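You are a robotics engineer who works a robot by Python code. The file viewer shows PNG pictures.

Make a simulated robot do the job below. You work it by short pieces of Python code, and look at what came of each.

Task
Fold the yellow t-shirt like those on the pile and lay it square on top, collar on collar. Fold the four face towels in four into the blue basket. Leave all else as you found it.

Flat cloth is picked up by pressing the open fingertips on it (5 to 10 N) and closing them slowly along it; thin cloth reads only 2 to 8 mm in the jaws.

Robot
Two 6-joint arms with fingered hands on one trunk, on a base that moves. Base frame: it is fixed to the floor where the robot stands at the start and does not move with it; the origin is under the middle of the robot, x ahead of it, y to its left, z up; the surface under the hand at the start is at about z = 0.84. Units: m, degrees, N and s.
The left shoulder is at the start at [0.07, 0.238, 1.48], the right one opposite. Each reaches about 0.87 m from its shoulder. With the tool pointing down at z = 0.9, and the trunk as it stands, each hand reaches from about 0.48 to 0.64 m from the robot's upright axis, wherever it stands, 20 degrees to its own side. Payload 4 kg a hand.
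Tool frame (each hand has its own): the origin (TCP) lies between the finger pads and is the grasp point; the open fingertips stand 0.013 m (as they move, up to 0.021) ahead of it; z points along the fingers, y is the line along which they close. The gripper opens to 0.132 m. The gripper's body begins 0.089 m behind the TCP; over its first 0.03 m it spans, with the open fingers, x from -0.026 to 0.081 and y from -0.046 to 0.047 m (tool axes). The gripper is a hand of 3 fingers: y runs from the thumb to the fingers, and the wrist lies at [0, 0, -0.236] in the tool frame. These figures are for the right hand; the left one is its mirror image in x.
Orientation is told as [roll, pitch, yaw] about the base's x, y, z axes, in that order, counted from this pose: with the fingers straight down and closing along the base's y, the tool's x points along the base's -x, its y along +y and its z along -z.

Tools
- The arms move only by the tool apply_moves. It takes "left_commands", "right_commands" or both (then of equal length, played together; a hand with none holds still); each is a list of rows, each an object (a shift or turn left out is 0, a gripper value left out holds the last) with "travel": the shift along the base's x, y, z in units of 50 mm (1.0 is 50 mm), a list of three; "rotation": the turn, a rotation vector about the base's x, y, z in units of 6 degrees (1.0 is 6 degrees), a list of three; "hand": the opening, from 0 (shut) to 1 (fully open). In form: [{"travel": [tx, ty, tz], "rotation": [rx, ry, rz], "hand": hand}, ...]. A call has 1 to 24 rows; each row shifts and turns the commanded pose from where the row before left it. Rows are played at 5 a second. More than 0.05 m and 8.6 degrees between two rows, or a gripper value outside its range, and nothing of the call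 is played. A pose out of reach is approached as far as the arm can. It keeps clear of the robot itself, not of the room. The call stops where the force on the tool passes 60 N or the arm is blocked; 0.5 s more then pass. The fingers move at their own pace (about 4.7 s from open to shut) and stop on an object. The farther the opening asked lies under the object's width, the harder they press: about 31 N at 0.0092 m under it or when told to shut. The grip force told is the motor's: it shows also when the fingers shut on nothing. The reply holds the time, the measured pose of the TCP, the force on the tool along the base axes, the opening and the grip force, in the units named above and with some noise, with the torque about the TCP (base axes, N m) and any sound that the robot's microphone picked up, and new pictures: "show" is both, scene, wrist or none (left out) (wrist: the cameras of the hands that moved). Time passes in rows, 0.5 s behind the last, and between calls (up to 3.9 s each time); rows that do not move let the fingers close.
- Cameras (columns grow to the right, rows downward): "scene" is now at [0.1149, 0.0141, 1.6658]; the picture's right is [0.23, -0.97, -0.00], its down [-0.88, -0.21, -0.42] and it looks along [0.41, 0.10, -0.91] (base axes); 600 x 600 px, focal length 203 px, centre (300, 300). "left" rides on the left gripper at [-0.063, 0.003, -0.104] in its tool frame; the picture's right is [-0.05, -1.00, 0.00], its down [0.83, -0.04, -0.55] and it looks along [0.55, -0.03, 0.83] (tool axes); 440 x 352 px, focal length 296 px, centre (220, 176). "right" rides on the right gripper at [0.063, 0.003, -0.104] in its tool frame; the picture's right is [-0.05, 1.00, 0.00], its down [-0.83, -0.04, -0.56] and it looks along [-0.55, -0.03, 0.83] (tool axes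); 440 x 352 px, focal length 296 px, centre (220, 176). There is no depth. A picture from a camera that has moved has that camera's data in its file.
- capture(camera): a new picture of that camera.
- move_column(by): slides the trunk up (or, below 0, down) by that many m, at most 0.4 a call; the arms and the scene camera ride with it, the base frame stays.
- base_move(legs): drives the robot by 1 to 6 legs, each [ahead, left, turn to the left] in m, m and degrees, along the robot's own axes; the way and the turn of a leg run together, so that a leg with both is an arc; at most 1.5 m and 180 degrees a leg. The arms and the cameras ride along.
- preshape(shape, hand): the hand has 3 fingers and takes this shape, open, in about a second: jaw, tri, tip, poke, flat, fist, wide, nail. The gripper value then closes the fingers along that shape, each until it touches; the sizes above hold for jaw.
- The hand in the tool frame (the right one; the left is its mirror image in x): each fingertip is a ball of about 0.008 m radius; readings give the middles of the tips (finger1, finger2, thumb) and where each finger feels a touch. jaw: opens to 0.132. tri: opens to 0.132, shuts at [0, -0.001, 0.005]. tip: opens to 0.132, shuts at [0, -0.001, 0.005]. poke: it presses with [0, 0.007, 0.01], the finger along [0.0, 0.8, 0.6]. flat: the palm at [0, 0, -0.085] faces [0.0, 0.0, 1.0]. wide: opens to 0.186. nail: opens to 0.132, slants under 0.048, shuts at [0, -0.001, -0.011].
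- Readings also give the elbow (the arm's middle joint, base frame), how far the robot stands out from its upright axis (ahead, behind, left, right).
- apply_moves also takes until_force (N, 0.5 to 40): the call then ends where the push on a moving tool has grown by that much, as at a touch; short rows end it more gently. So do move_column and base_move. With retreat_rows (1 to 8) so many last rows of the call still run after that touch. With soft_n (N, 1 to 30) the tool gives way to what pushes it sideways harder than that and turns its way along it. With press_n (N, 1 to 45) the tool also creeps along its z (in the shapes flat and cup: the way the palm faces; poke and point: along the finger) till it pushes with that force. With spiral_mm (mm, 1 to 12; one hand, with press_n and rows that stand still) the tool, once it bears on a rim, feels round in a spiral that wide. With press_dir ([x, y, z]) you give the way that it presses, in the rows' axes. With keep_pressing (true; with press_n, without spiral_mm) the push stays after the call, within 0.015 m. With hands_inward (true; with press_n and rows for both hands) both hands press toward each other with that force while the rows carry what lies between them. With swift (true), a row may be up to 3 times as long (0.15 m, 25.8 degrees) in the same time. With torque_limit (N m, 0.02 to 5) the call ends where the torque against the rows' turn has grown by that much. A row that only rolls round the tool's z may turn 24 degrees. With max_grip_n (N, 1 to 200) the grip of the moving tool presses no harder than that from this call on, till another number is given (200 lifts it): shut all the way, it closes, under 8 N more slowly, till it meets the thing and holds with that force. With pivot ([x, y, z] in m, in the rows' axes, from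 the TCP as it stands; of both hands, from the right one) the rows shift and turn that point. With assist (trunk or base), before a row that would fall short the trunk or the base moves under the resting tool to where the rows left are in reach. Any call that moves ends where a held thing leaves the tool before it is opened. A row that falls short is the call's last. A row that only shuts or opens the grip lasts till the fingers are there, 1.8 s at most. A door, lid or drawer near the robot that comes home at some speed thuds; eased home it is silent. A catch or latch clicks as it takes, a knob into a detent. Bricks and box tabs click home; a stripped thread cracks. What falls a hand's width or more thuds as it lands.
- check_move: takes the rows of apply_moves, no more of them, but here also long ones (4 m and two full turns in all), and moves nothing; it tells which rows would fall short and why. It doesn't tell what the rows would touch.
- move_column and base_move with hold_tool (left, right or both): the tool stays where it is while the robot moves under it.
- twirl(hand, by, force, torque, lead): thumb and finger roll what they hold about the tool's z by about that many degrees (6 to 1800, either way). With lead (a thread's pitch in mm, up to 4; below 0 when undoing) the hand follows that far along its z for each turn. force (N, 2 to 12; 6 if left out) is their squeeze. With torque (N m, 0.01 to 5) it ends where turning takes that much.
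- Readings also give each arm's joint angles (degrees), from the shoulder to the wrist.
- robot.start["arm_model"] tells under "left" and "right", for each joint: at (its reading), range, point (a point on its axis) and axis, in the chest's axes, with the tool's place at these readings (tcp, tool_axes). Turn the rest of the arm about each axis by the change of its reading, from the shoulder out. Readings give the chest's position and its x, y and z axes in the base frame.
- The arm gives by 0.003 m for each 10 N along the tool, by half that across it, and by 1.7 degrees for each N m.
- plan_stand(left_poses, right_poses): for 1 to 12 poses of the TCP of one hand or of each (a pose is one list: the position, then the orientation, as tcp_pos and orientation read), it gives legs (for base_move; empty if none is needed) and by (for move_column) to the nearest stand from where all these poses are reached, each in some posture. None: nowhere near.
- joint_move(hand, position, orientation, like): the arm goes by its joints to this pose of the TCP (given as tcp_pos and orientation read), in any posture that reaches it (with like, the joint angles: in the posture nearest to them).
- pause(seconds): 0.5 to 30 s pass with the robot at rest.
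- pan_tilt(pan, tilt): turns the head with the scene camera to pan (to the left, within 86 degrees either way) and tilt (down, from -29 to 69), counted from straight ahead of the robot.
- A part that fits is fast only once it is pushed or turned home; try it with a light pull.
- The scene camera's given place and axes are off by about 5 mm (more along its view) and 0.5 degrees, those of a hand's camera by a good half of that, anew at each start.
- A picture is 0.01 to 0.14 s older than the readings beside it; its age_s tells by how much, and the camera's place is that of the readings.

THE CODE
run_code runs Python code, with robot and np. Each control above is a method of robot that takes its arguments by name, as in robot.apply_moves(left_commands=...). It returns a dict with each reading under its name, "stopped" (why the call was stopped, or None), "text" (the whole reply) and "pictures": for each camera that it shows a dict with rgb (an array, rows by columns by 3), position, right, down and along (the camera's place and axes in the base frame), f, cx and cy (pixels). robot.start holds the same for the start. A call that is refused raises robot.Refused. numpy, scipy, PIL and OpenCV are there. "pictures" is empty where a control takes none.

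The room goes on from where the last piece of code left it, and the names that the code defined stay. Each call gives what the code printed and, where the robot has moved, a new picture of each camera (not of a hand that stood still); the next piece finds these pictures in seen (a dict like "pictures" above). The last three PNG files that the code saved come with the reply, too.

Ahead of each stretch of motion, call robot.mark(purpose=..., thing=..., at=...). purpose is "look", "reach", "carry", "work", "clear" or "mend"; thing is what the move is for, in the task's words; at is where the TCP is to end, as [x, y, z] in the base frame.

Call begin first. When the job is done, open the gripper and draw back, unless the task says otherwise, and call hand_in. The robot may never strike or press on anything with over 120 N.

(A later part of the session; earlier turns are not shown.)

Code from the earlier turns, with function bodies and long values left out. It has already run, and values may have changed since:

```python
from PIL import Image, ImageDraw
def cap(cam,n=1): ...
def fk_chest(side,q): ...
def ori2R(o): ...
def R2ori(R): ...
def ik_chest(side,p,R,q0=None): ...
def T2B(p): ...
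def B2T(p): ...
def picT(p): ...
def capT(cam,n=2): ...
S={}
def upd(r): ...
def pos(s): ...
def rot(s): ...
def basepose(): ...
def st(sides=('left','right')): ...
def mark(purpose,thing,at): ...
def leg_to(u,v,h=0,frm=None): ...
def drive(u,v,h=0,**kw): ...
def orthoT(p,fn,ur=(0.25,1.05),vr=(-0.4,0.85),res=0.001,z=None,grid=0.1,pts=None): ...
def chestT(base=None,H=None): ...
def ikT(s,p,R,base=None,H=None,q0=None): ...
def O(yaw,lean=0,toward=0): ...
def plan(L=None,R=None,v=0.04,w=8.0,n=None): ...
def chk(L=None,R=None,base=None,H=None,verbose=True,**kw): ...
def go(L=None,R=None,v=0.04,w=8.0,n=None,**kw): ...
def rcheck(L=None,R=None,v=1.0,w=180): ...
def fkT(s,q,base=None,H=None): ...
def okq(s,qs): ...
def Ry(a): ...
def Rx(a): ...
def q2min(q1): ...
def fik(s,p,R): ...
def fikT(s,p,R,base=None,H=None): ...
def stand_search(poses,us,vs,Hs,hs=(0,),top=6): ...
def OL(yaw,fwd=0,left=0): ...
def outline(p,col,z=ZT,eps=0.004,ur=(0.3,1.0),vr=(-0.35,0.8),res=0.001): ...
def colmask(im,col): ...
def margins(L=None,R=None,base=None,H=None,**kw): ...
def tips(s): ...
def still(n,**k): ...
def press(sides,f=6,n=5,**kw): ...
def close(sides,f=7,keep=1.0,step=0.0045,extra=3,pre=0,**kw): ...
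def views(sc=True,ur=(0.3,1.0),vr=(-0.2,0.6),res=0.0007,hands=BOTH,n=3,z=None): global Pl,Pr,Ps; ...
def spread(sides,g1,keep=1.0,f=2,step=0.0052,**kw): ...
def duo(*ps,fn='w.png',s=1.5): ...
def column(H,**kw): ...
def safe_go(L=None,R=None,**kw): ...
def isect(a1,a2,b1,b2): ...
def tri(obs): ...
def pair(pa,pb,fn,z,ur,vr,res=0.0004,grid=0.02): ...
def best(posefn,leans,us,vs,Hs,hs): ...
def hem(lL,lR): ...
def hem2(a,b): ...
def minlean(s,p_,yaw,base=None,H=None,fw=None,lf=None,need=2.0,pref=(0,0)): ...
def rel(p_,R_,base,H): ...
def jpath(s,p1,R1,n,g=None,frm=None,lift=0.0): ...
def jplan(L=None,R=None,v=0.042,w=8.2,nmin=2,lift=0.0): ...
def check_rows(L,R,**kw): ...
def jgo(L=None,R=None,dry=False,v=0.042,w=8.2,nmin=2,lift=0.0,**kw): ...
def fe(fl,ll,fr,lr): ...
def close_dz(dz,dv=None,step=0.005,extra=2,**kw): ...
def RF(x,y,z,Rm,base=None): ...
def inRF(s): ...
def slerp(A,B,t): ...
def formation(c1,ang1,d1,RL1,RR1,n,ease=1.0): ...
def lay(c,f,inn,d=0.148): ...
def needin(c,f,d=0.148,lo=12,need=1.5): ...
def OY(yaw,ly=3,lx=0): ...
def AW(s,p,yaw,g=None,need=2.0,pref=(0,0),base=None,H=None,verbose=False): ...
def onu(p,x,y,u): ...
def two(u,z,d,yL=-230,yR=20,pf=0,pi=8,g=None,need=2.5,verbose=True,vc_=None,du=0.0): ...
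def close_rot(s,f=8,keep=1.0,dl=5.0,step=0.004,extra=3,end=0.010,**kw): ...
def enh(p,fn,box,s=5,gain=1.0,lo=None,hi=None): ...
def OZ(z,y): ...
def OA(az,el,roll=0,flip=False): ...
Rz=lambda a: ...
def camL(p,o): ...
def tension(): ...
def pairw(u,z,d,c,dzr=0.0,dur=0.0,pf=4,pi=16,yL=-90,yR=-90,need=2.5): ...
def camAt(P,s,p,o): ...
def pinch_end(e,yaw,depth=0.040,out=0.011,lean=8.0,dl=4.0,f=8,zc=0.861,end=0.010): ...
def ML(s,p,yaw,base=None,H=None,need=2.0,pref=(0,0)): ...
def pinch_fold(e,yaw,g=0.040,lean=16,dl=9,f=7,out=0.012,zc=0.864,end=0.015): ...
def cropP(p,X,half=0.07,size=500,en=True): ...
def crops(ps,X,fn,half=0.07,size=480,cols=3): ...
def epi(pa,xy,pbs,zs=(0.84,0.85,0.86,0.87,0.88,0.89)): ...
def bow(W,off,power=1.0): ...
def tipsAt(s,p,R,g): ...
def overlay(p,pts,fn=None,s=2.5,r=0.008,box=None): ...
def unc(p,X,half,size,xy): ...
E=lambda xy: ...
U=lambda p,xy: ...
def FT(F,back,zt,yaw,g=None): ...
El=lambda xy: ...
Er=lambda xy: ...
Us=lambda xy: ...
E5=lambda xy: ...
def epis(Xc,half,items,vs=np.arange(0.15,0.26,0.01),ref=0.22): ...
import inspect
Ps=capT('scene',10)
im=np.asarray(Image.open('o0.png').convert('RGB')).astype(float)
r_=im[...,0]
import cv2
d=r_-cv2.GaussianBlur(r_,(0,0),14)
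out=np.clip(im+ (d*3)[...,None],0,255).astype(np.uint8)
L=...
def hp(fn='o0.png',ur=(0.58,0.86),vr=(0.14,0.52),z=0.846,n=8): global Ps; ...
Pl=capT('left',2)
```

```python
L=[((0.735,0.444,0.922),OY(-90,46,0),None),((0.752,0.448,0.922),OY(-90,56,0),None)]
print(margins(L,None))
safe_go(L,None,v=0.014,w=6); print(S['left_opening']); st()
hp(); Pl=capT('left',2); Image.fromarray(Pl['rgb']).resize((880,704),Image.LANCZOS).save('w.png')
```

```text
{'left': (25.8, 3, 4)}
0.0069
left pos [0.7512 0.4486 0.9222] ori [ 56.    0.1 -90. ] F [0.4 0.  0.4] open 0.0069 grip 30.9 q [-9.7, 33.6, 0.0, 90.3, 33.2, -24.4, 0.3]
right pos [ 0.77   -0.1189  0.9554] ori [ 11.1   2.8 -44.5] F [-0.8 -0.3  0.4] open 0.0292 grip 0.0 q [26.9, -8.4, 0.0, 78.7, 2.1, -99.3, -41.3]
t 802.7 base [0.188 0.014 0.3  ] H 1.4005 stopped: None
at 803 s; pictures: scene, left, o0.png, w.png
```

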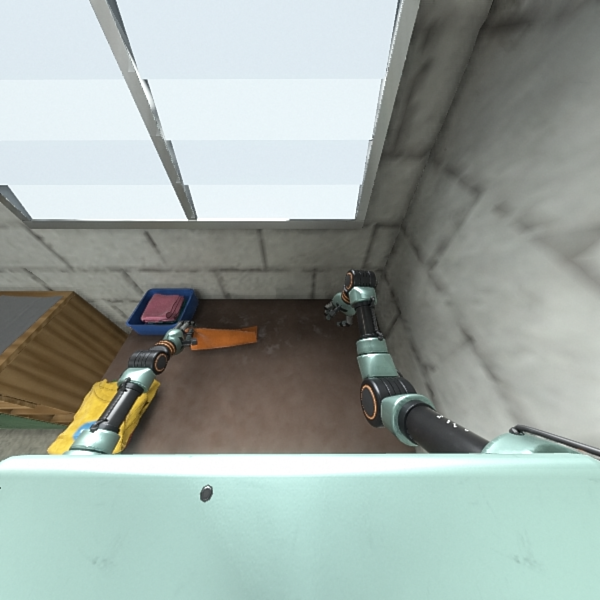

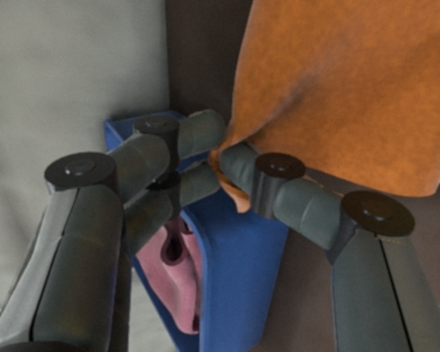

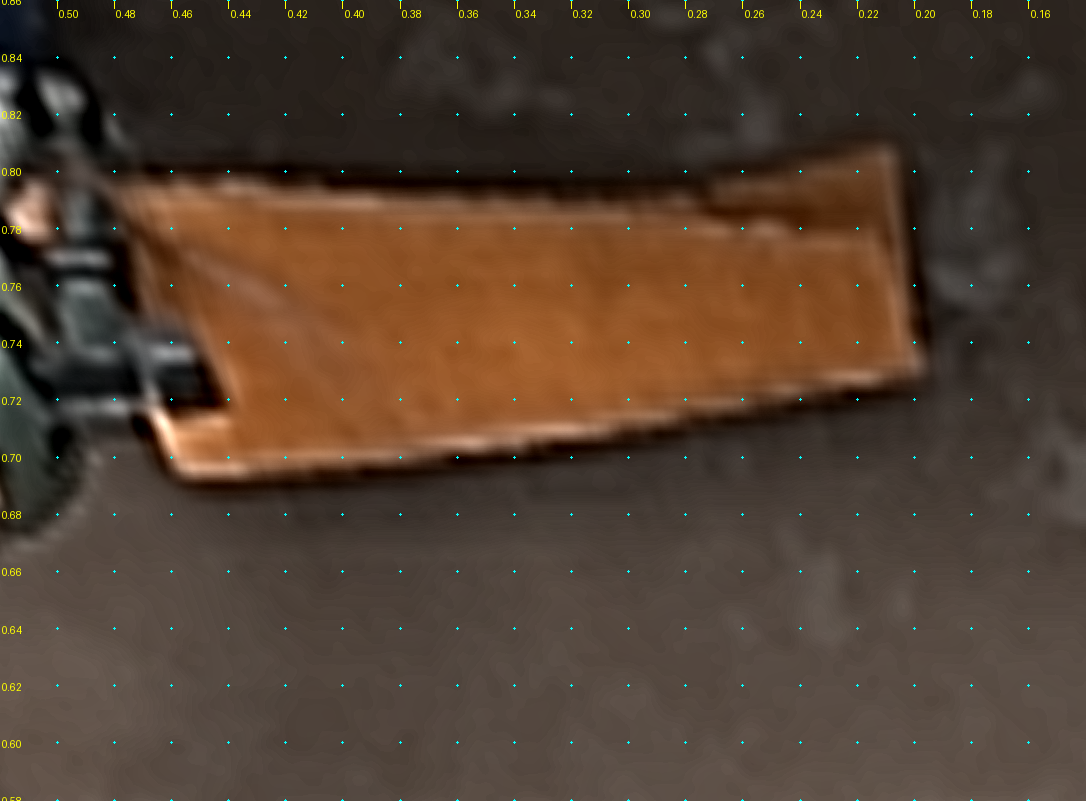

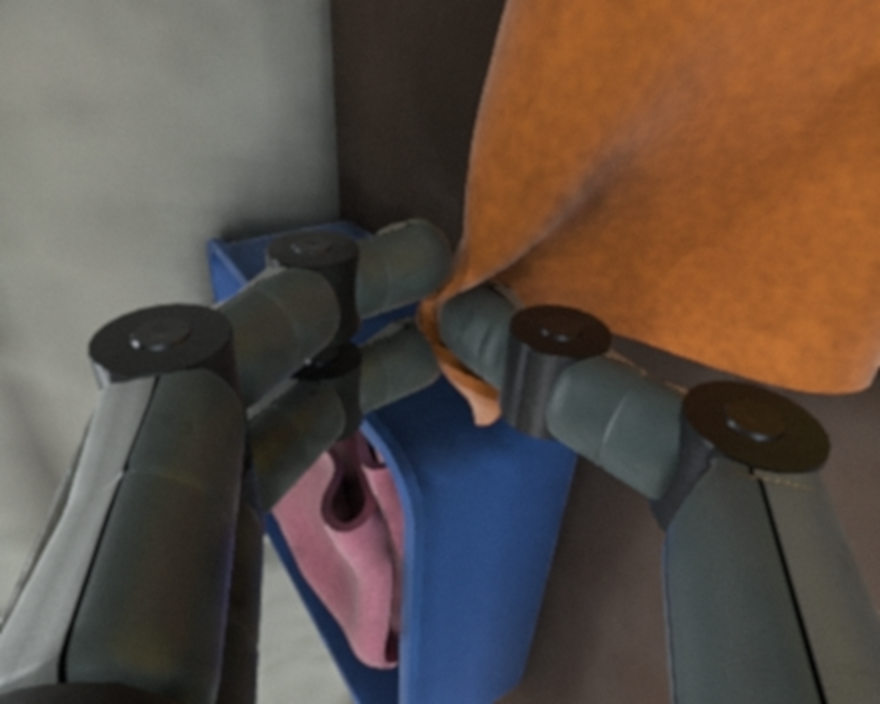

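```python
L=[((0.725,0.447,0.905),OY(-90,40,0),None),((0.69,0.445,0.89),OY(-92,24,0),None),((0.665,0.442,0.885),OY(-95,14,0),None)]
safe_go(L,None,v=0.016,w=6); print(S['left_opening']); st()
hp(); Pl=capT('left',2); Image.fromarray(Pl['rgb']).resize((880,704),Image.LANCZOS).save('w.png')
orthoT(Pl,'o1.png',ur=(0.60,0.84),vr=(0.34,0.52),res=0.0003,z=0.85,grid=0.02)
```

```text
0.0062
left pos [0.6645 0.441  0.8857] ori [ 13.7  -0.1 -95. ] F [1.1 0.3 0.7] open 0.0062 grip 31.1 q [-0.3, 34.1, 0.0, 91.8, 35.2, -77.4, -4.1]
right pos [ 0.7701 -0.1188  0.9552] ori [ 11.1   2.8 -44.5] F [-0.8 -0.3  0.3] open 0.0292 grip 0.0 q [26.8, -8.4, 0.0, 78.8, 2.1, -99.3, -41.3]
t 805.0 base [0.188 0.014 0.3  ] H 1.4005 stopped: None
at 806 s; pictures: scene, left, o0.png, w.png, o1.png
```

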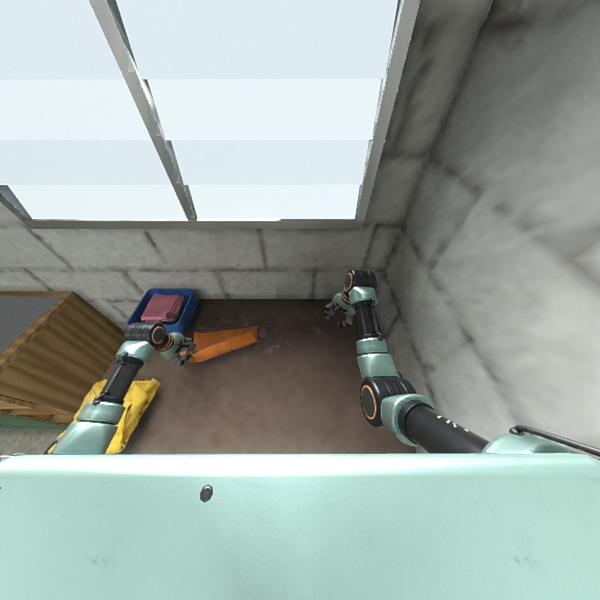

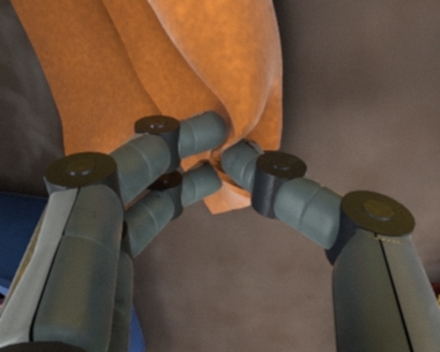

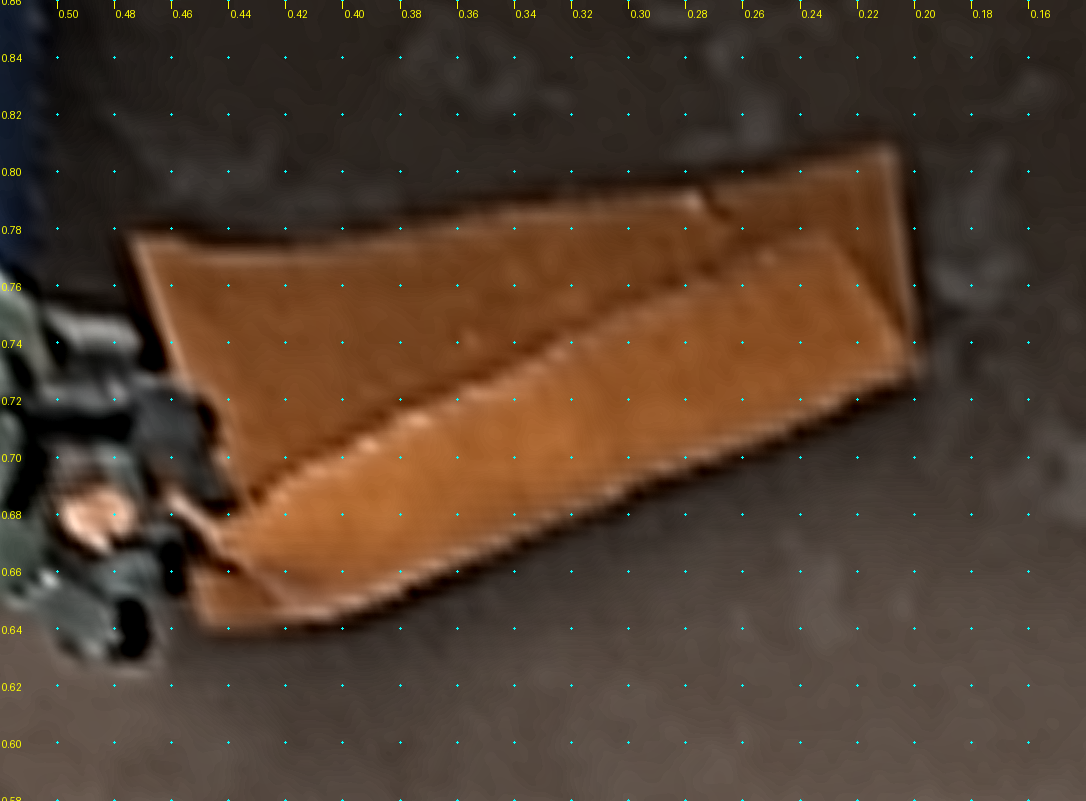

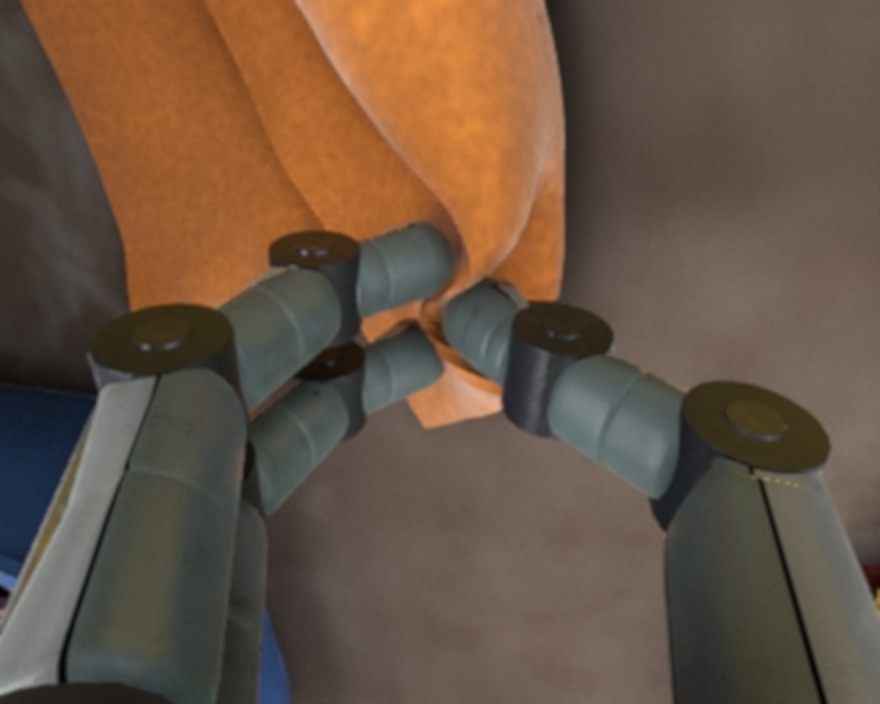

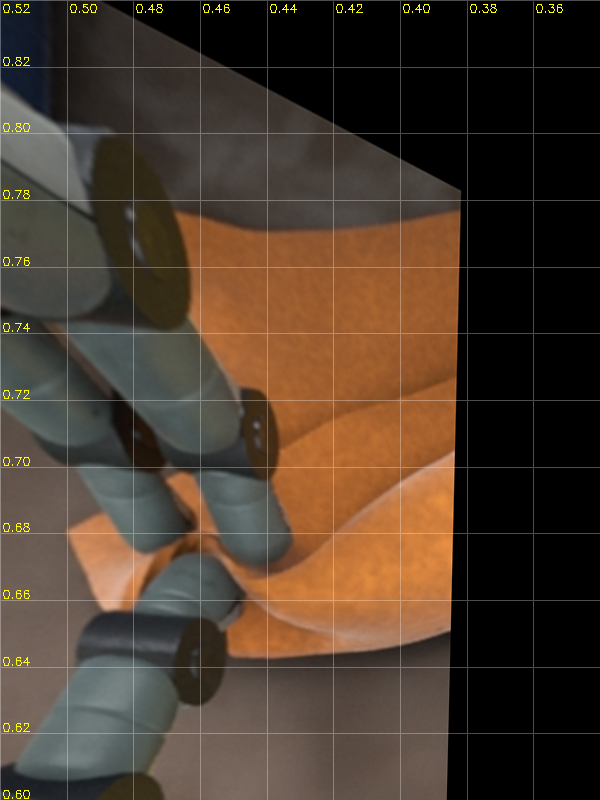

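```python
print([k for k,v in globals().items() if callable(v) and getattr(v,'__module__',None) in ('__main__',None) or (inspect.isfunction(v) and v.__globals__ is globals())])
mark('mend','orange face towel',(0.63,0.43,0.868))
safe_go([((0.632,0.430,0.870),OY(-97,10,0),None)],None,v=0.012,w=6); Pa=capT('left',1)
safe_go([((0.622,0.431,0.872),OY(-97,10,0),0.03)],None,n=4); Pb=capT('left',1)
safe_go([((0.62,0.435,0.90),OL(-95,8,-3),0.03),((0.645,0.46,0.935),OL(-85,0,-8),0.03)],None,v=[0.016,0.025]); st()
hp(ur=(0.56,0.84),vr=(0.16,0.54)); Pl=capT('left',2)
Image.fromarray(np.hstack([Pa['rgb'],Pb['rgb'],Pl['rgb']])).resize((1650,440),Image.LANCZOS).save('w.png')
orthoT(Pl,'o1.png',ur=(0.56,0.80),vr=(0.34,0.54),res=0.0003,z=0.848,grid=0.02)
```

```text
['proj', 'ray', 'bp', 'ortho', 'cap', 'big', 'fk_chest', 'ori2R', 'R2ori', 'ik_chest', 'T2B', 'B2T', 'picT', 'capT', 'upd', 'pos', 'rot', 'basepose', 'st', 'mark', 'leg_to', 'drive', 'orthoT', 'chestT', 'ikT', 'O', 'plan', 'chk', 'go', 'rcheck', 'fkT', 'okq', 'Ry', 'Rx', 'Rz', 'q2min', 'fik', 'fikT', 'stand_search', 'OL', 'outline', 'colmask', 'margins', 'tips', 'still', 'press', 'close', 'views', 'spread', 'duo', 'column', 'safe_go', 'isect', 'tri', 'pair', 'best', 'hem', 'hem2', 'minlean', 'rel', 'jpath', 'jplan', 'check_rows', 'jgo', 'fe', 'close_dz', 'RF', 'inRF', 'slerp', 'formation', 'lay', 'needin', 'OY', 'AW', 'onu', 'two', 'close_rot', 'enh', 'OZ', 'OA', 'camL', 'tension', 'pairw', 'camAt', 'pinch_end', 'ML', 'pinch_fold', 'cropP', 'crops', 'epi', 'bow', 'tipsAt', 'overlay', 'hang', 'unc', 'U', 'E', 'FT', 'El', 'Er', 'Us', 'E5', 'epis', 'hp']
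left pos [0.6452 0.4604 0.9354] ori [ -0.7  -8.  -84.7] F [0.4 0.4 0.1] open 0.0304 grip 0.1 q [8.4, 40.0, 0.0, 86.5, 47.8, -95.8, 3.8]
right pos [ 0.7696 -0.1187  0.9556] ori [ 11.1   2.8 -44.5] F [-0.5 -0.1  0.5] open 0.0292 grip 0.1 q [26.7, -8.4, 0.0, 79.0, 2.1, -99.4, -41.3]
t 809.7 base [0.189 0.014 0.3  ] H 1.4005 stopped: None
at 810 s; pictures: scene, left, o0.png, w.png, o1.png
```

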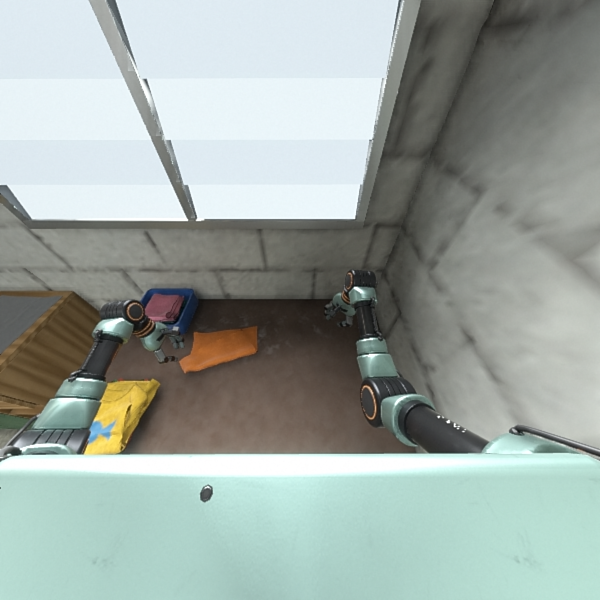

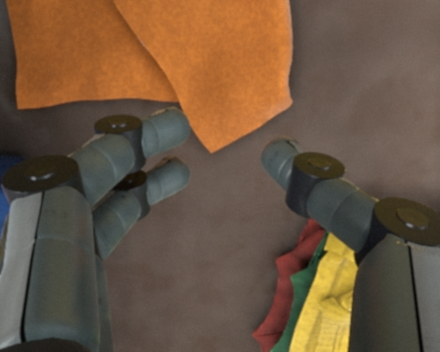

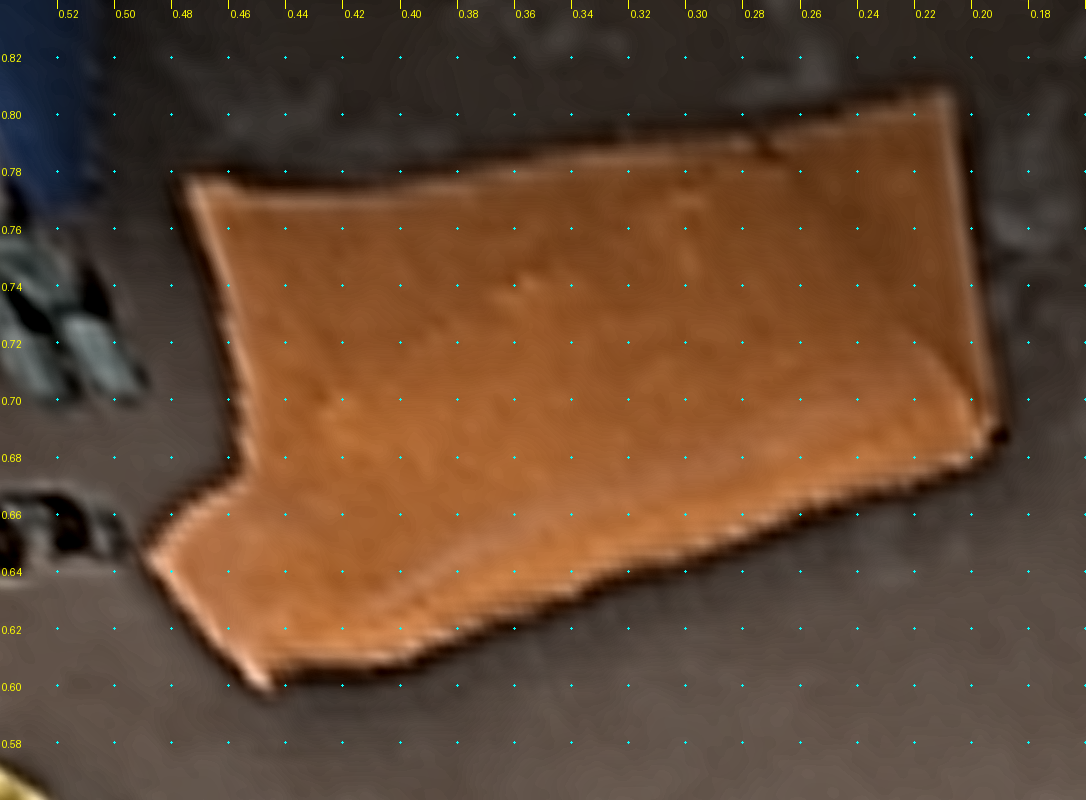

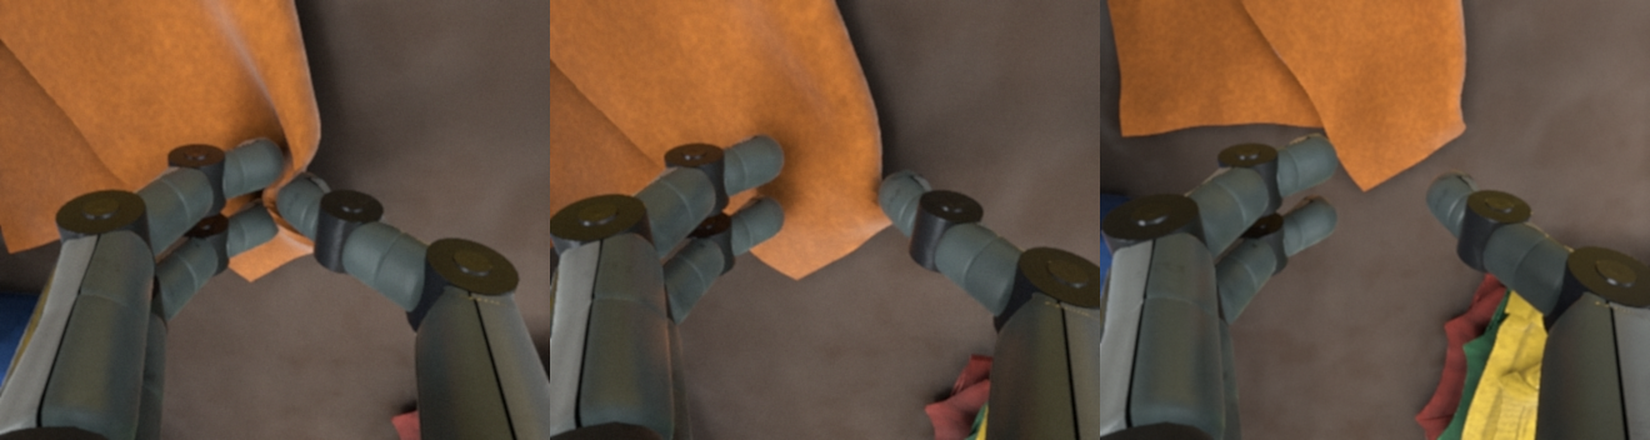

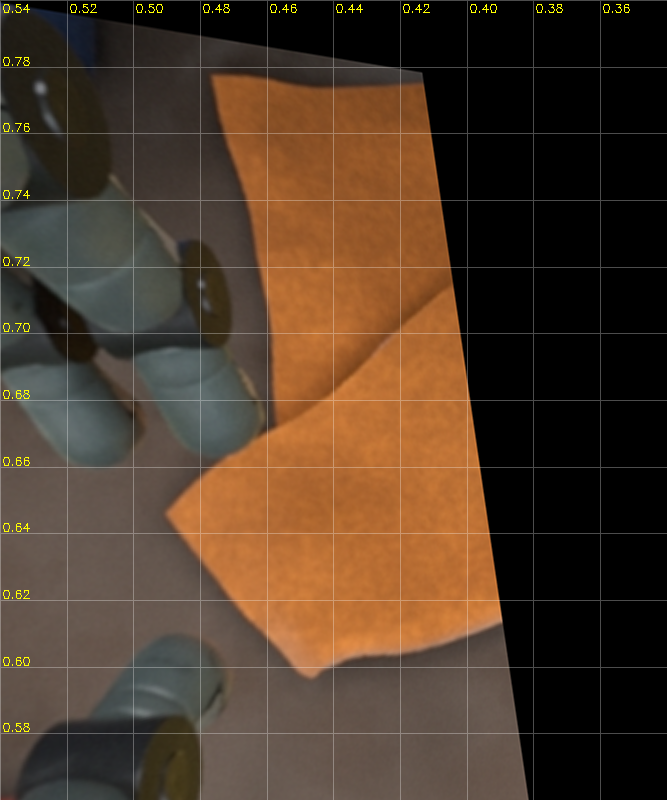

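```python
ps_=[('left',(0.638,0.465,0.854),OY(-137,10)),('left',(0.645,0.458,0.854),OY(-137,18)),('left',(0.757,0.45,0.87),OY(-145,8)),('left',(0.70,0.455,0.925),OY(-140,10)),
     ('right',(0.767,0.272,0.855),OY(37,5)),('right',(0.762,0.279,0.855),OY(37,11)),('right',(0.785,0.235,0.87),OY(20,2)),('right',(0.75,0.245,0.925),OY(25,8))]
print(stand_search(ps_,[0.18,0.195,0.208],np.arange(0.25,0.46,0.015),[1.36,1.38,1.40,1.42,1.45],hs=(0,),top=8))
print(stand_search(ps_,[0.18,0.195,0.208],np.arange(0.25,0.46,0.015),[1.40],hs=(0,),top=5))
print(stand_search(ps_,[0.16,0.18,0.195],np.arange(0.2,0.46,0.015),[1.40],hs=(5,10),top=5))
for b in [(0.208,0.36,0),(0.208,0.385,0),(0.208,0.41,0)]:
    print(b,[round(float(fikT(s,p,R_,b,1.40)[1]),1) for s,p,R_ in ps_])
```

```text
[(-2.8, 0.18, 0.31, 1.38, 0), (-3.2, 0.18, 0.31, 1.36, 0), (-3.7, 0.195, 0.325, 1.42, 0), (-4.1, 0.18, 0.325, 1.38, 0), (-4.2, 0.195, 0.31, 1.4, 0), (-4.3, 0.195, 0.325, 1.4, 0), (-4.4, 0.208, 0.325, 1.42, 0), (-4.6, 0.18, 0.325, 1.36, 0)]
[(-4.2, 0.195, 0.31, 1.4, 0), (-4.3, 0.195, 0.325, 1.4, 0), (-5.1, 0.208, 0.325, 1.4, 0), (-5.6, 0.195, 0.295, 1.4, 0), (-5.9, 0.18, 0.34, 1.4, 0)]
[(-1.7, 0.18, 0.23, 1.4, 10), (-1.8, 0.18, 0.275, 1.4, 5), (-2.8, 0.18, 0.245, 1.4, 10), (-2.8, 0.18, 0.215, 1.4, 10), (-3.3, 0.16, 0.26, 1.4, 10)]
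(0.208, 0.36, 0) [-10.5, -8.0, -5.4, -11.1, -0.6, 1.9, 2.3, -0.5]
(0.208, 0.385, 0) [-14.7, -12.5, -8.0, -15.1, 1.6, 4.0, 4.7, 2.5]
(0.208, 0.41, 0) [-18.6, -16.7, -10.3, -18.8, 3.9, 6.3, 7.2, 5.7]
at 810 s; pictures: none, as the robot has not moved
```

```python
yaw=-137; e=np.array([0.6295,0.4745]); depth=0.032; out=0.011; lean=10
yd=np.array([np.cos(np.radians(yaw+90)),np.sin(np.radians(yaw+90))])
g=(depth+out)/np.cos(np.radians(lean))-0.016; tcx=e-yd*out+yd*(depth+out)/2; print(g,tcx)
mark('mend','orange face towel',(*tcx,0.855))
L=[((*tcx,0.89),OY(yaw,lean),g),((*tcx,0.861),OY(yaw,lean),g)]
safe_go(L,None,v=[0.03,0.016])
press(['left'],7,4)
print('pressed',tips('left').round(4).tolist(),B2T(S['left_ft_force']).round(1)); P1=capT('left',1)
close_rot('left',7,keep=0.8,dl=8,end=0.008)
print('closed',tips('left').round(4).tolist(),S['left_opening'],S['left_gripper_force'])
P2=capT('left',2)
Image.fromarray(np.hstack([P1['rgb'],P2['rgb']])).resize((1760,704),Image.LANCZOS).save('w.png')
```

```text
0.02766334431108703 [0.63666098 0.46682079]
pressed [[0.6439, 0.4399, 0.8573], [0.6617, 0.4576, 0.8572], [0.6219, 0.4824, 0.8498]] [-0.3 -0.4  5.8]
closed [[0.6364, 0.4498, 0.8519], [0.6533, 0.4665, 0.8516], [0.6469, 0.4571, 0.8567]] 0.0 31.0
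at 816 s; pictures: scene, left, w.png
```

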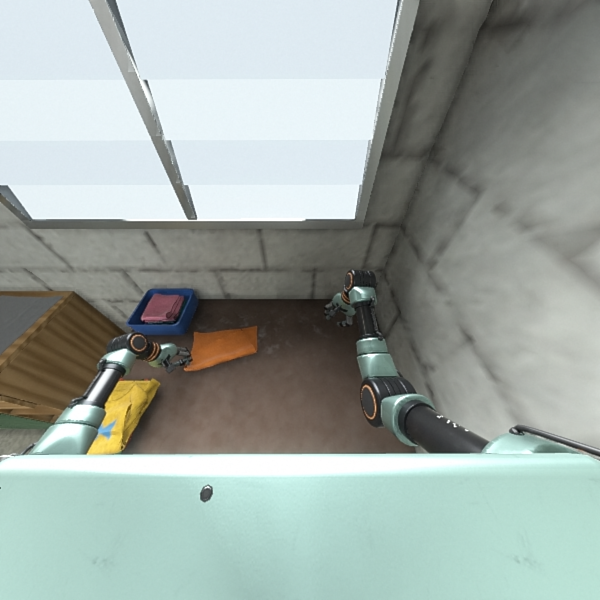

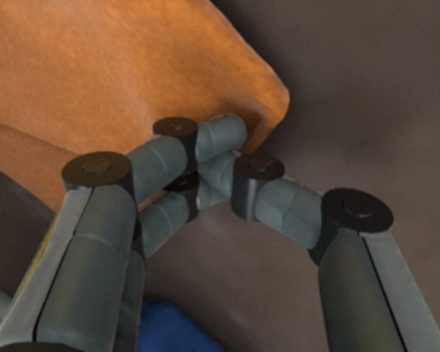

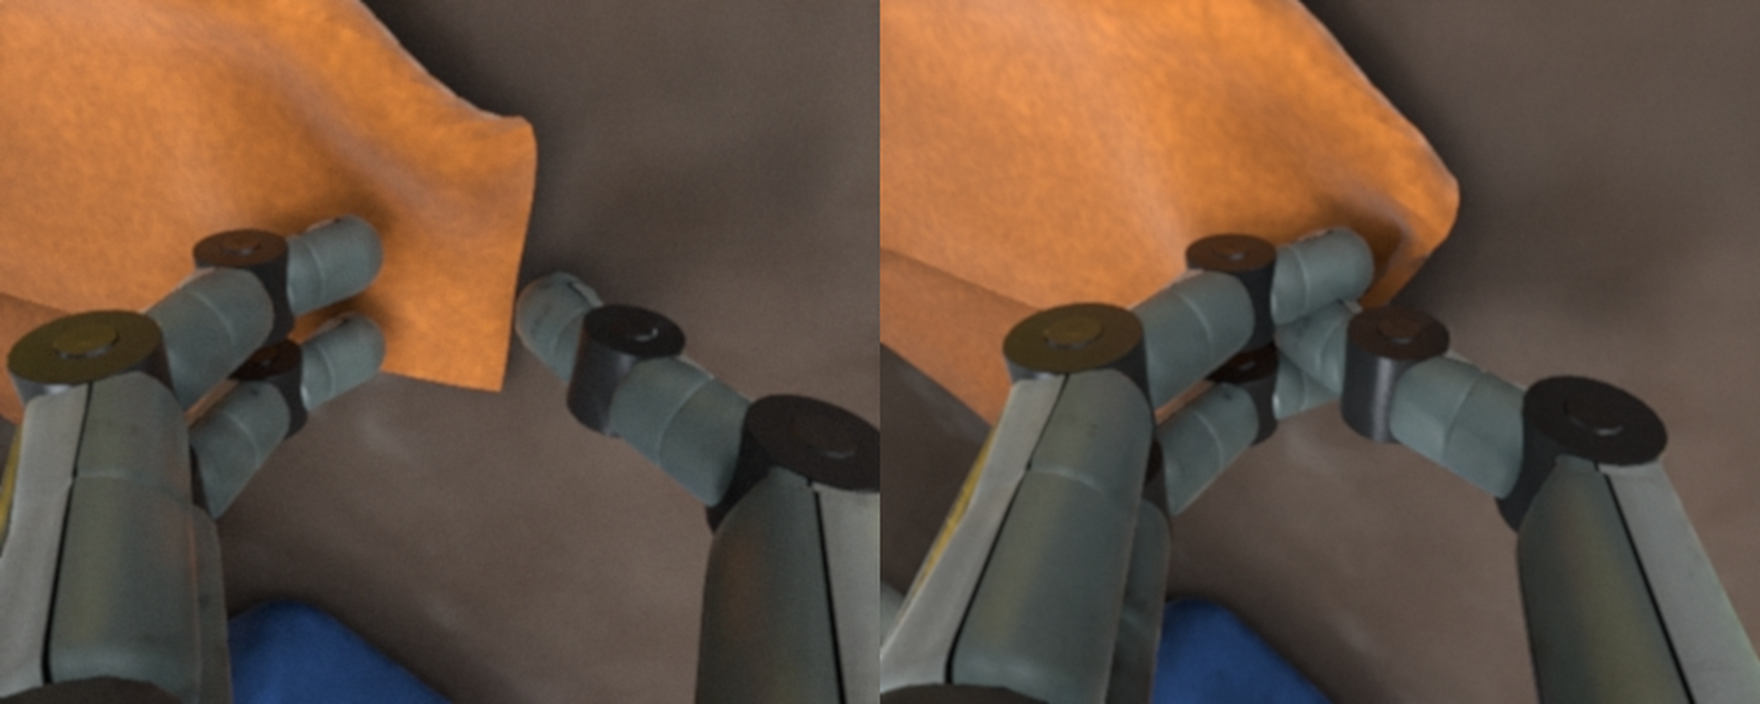

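```python
safe_go([((0.642,0.461,0.874),OY(-137,14),None),((0.642,0.461,0.915),OY(-137,7),0.032)],None,v=[0.012,0.018]); st()
hp(ur=(0.56,0.84),vr=(0.16,0.54)); Pl=capT('left',2)
Image.fromarray(Pl['rgb']).resize((880,704),Image.LANCZOS).save('w.png')
orthoT(Pl,'o1.png',ur=(0.56,0.78),vr=(0.34,0.52),res=0.00025,z=0.85,grid=0.02)
```

```text
left pos [0.6414 0.4619 0.9126] ori [   7.2    0.  -137.1] F [0.6 0.2 0.4] open 0.0329 grip 0.0 q [2.6, 40.4, 0.0, 89.7, 45.6, -87.4, -47.4]
right pos [ 0.77   -0.1189  0.9554] ori [ 11.1   2.8 -44.5] F [-0.7 -0.3  0.4] open 0.0292 grip 0.1 q [26.8, -8.4, 0.0, 78.8, 2.1, -99.3, -41.3]
t 817.9 base [0.188 0.014 0.3  ] H 1.4005 stopped: None
at 818 s; pictures: scene, left, o0.png, w.png, o1.png
```

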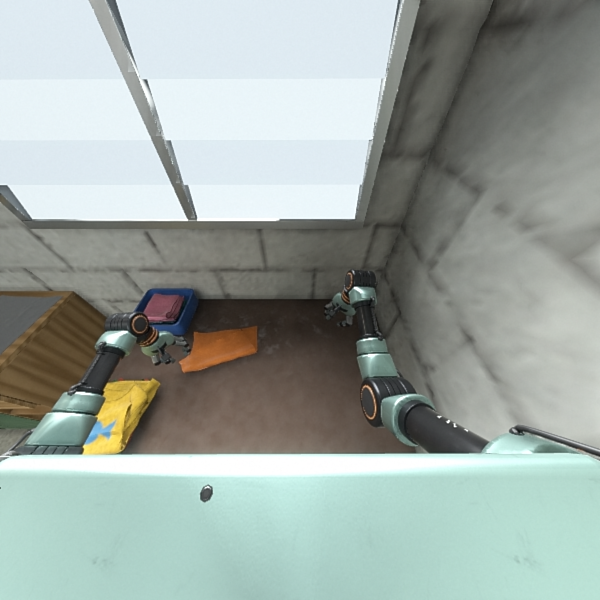

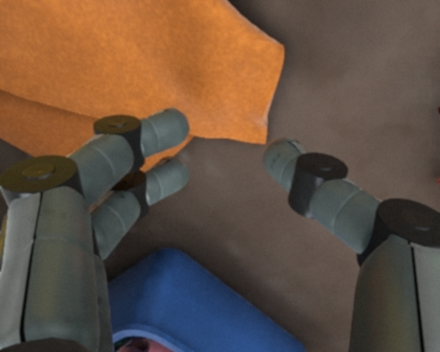

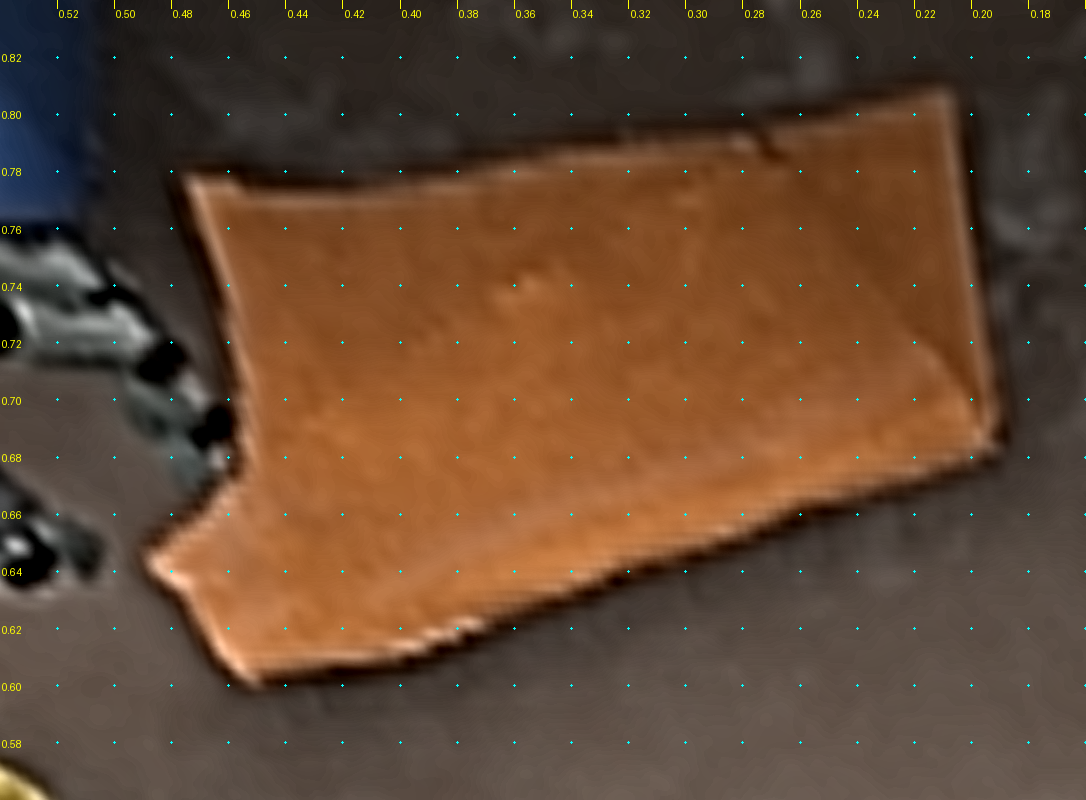

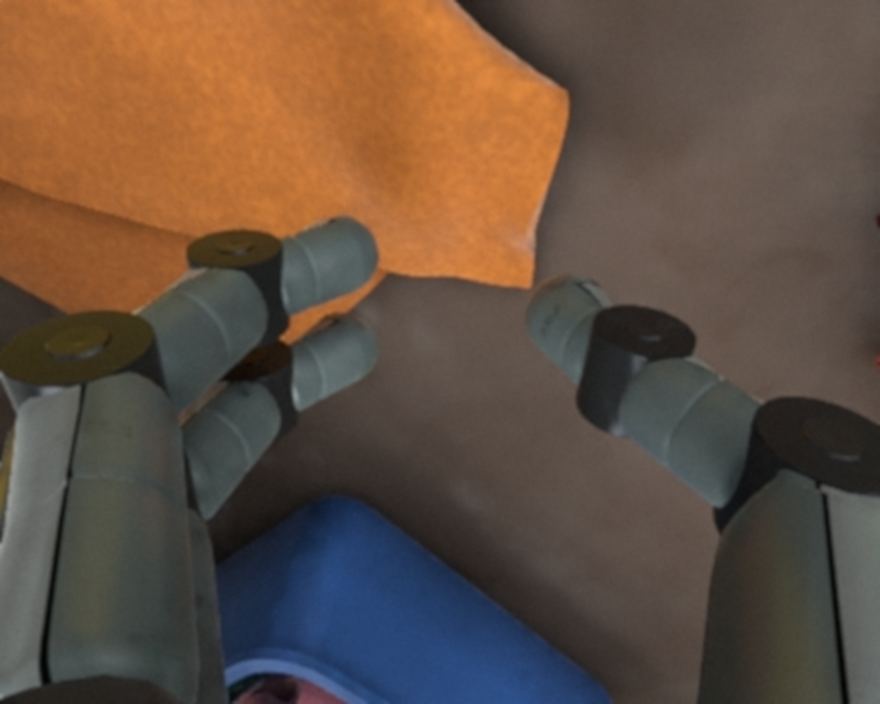

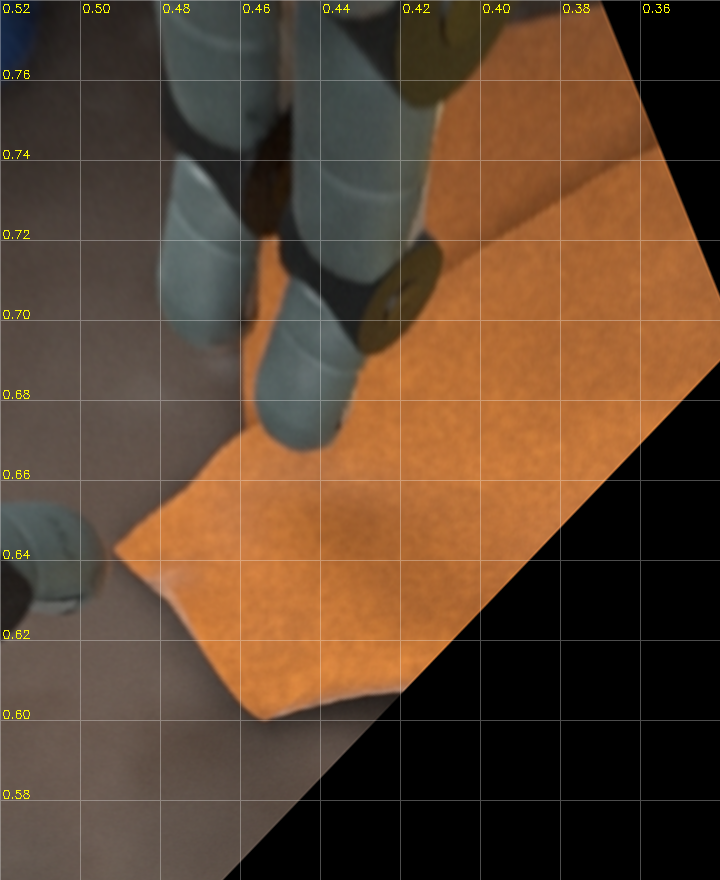

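```python
P1=pinch_end((0.641,0.4905),-176,depth=0.048,lean=8,dl=4,f=8)
P2=capT('left',2)
Image.fromarray(np.hstack([P1['rgb'],P2['rgb']])).resize((1760,704),Image.LANCZOS).save('w.png')
```

```text
pressed [[0.6324, 0.4395, 0.8565], [0.6562, 0.4422, 0.858], [0.6402, 0.5009, 0.85]] [-0.9  0.8  8.3]
closed [[0.6315, 0.4449, 0.8533], [0.6556, 0.4468, 0.8525], [0.6418, 0.4574, 0.8522]] 0.0057 31.1
at 825 s; pictures: scene, left, w.png
```

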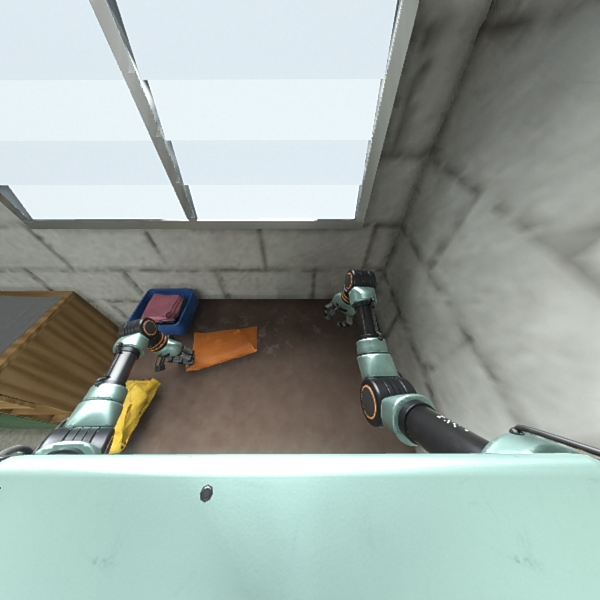

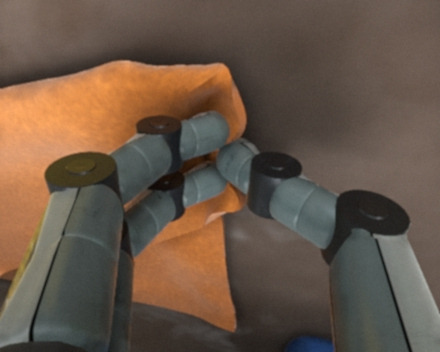

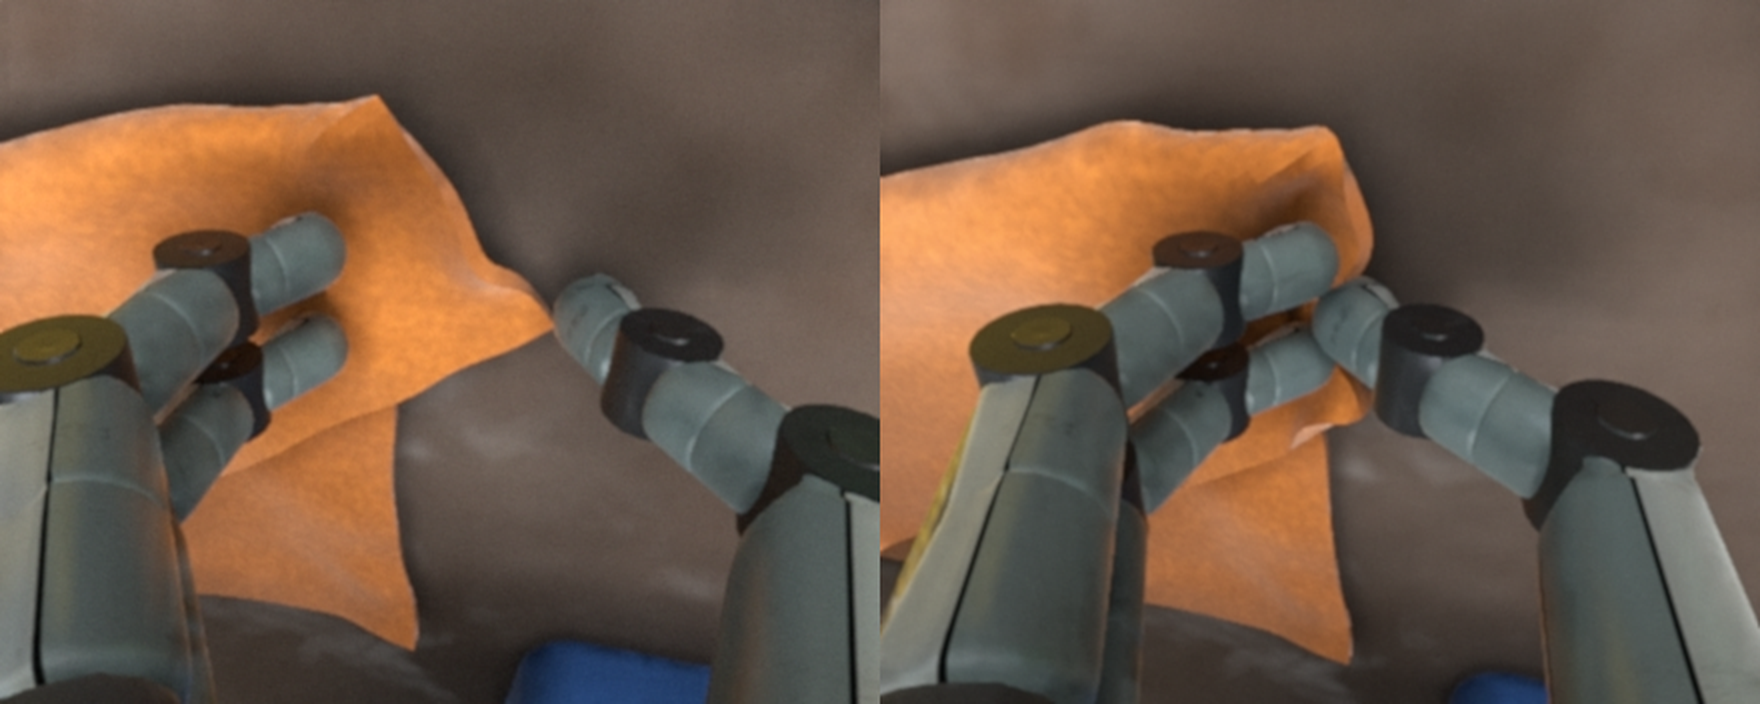

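```python
p0=pos('left'); safe_go([(p0+[0.002,0,0.03],OY(-176,10),None)],None,v=0.012); st()
hp(ur=(0.56,0.84),vr=(0.16,0.54)); Pl=capT('left',2)
Image.fromarray(Pl['rgb']).resize((880,704),Image.LANCZOS).save('w.png')
orthoT(Pl,'o1.png',ur=(0.56,0.78),vr=(0.34,0.52),res=0.00025,z=0.85,grid=0.02)
```

```text
left pos [0.6441 0.4525 0.8811] ori [ 1.01e+01 -1.00e-01 -1.76e+02] F [ 0.7 -0.   0.5] open 0.0053 grip 31.5 q [8.1, 35.4, 0.0, 78.7, 45.0, -89.4, -92.7]
right pos [ 0.7701 -0.1186  0.9553] ori [ 11.1   2.8 -44.5] F [-0.8 -0.2  0.3] open 0.0292 grip 0.1 q [26.8, -8.4, 0.0, 78.8, 2.1, -99.3, -41.3]
t 826.1 base [0.188 0.014 0.3  ] H 1.4005 stopped: None
at 826 s; pictures: scene, left, o0.png, w.png, o1.png
```

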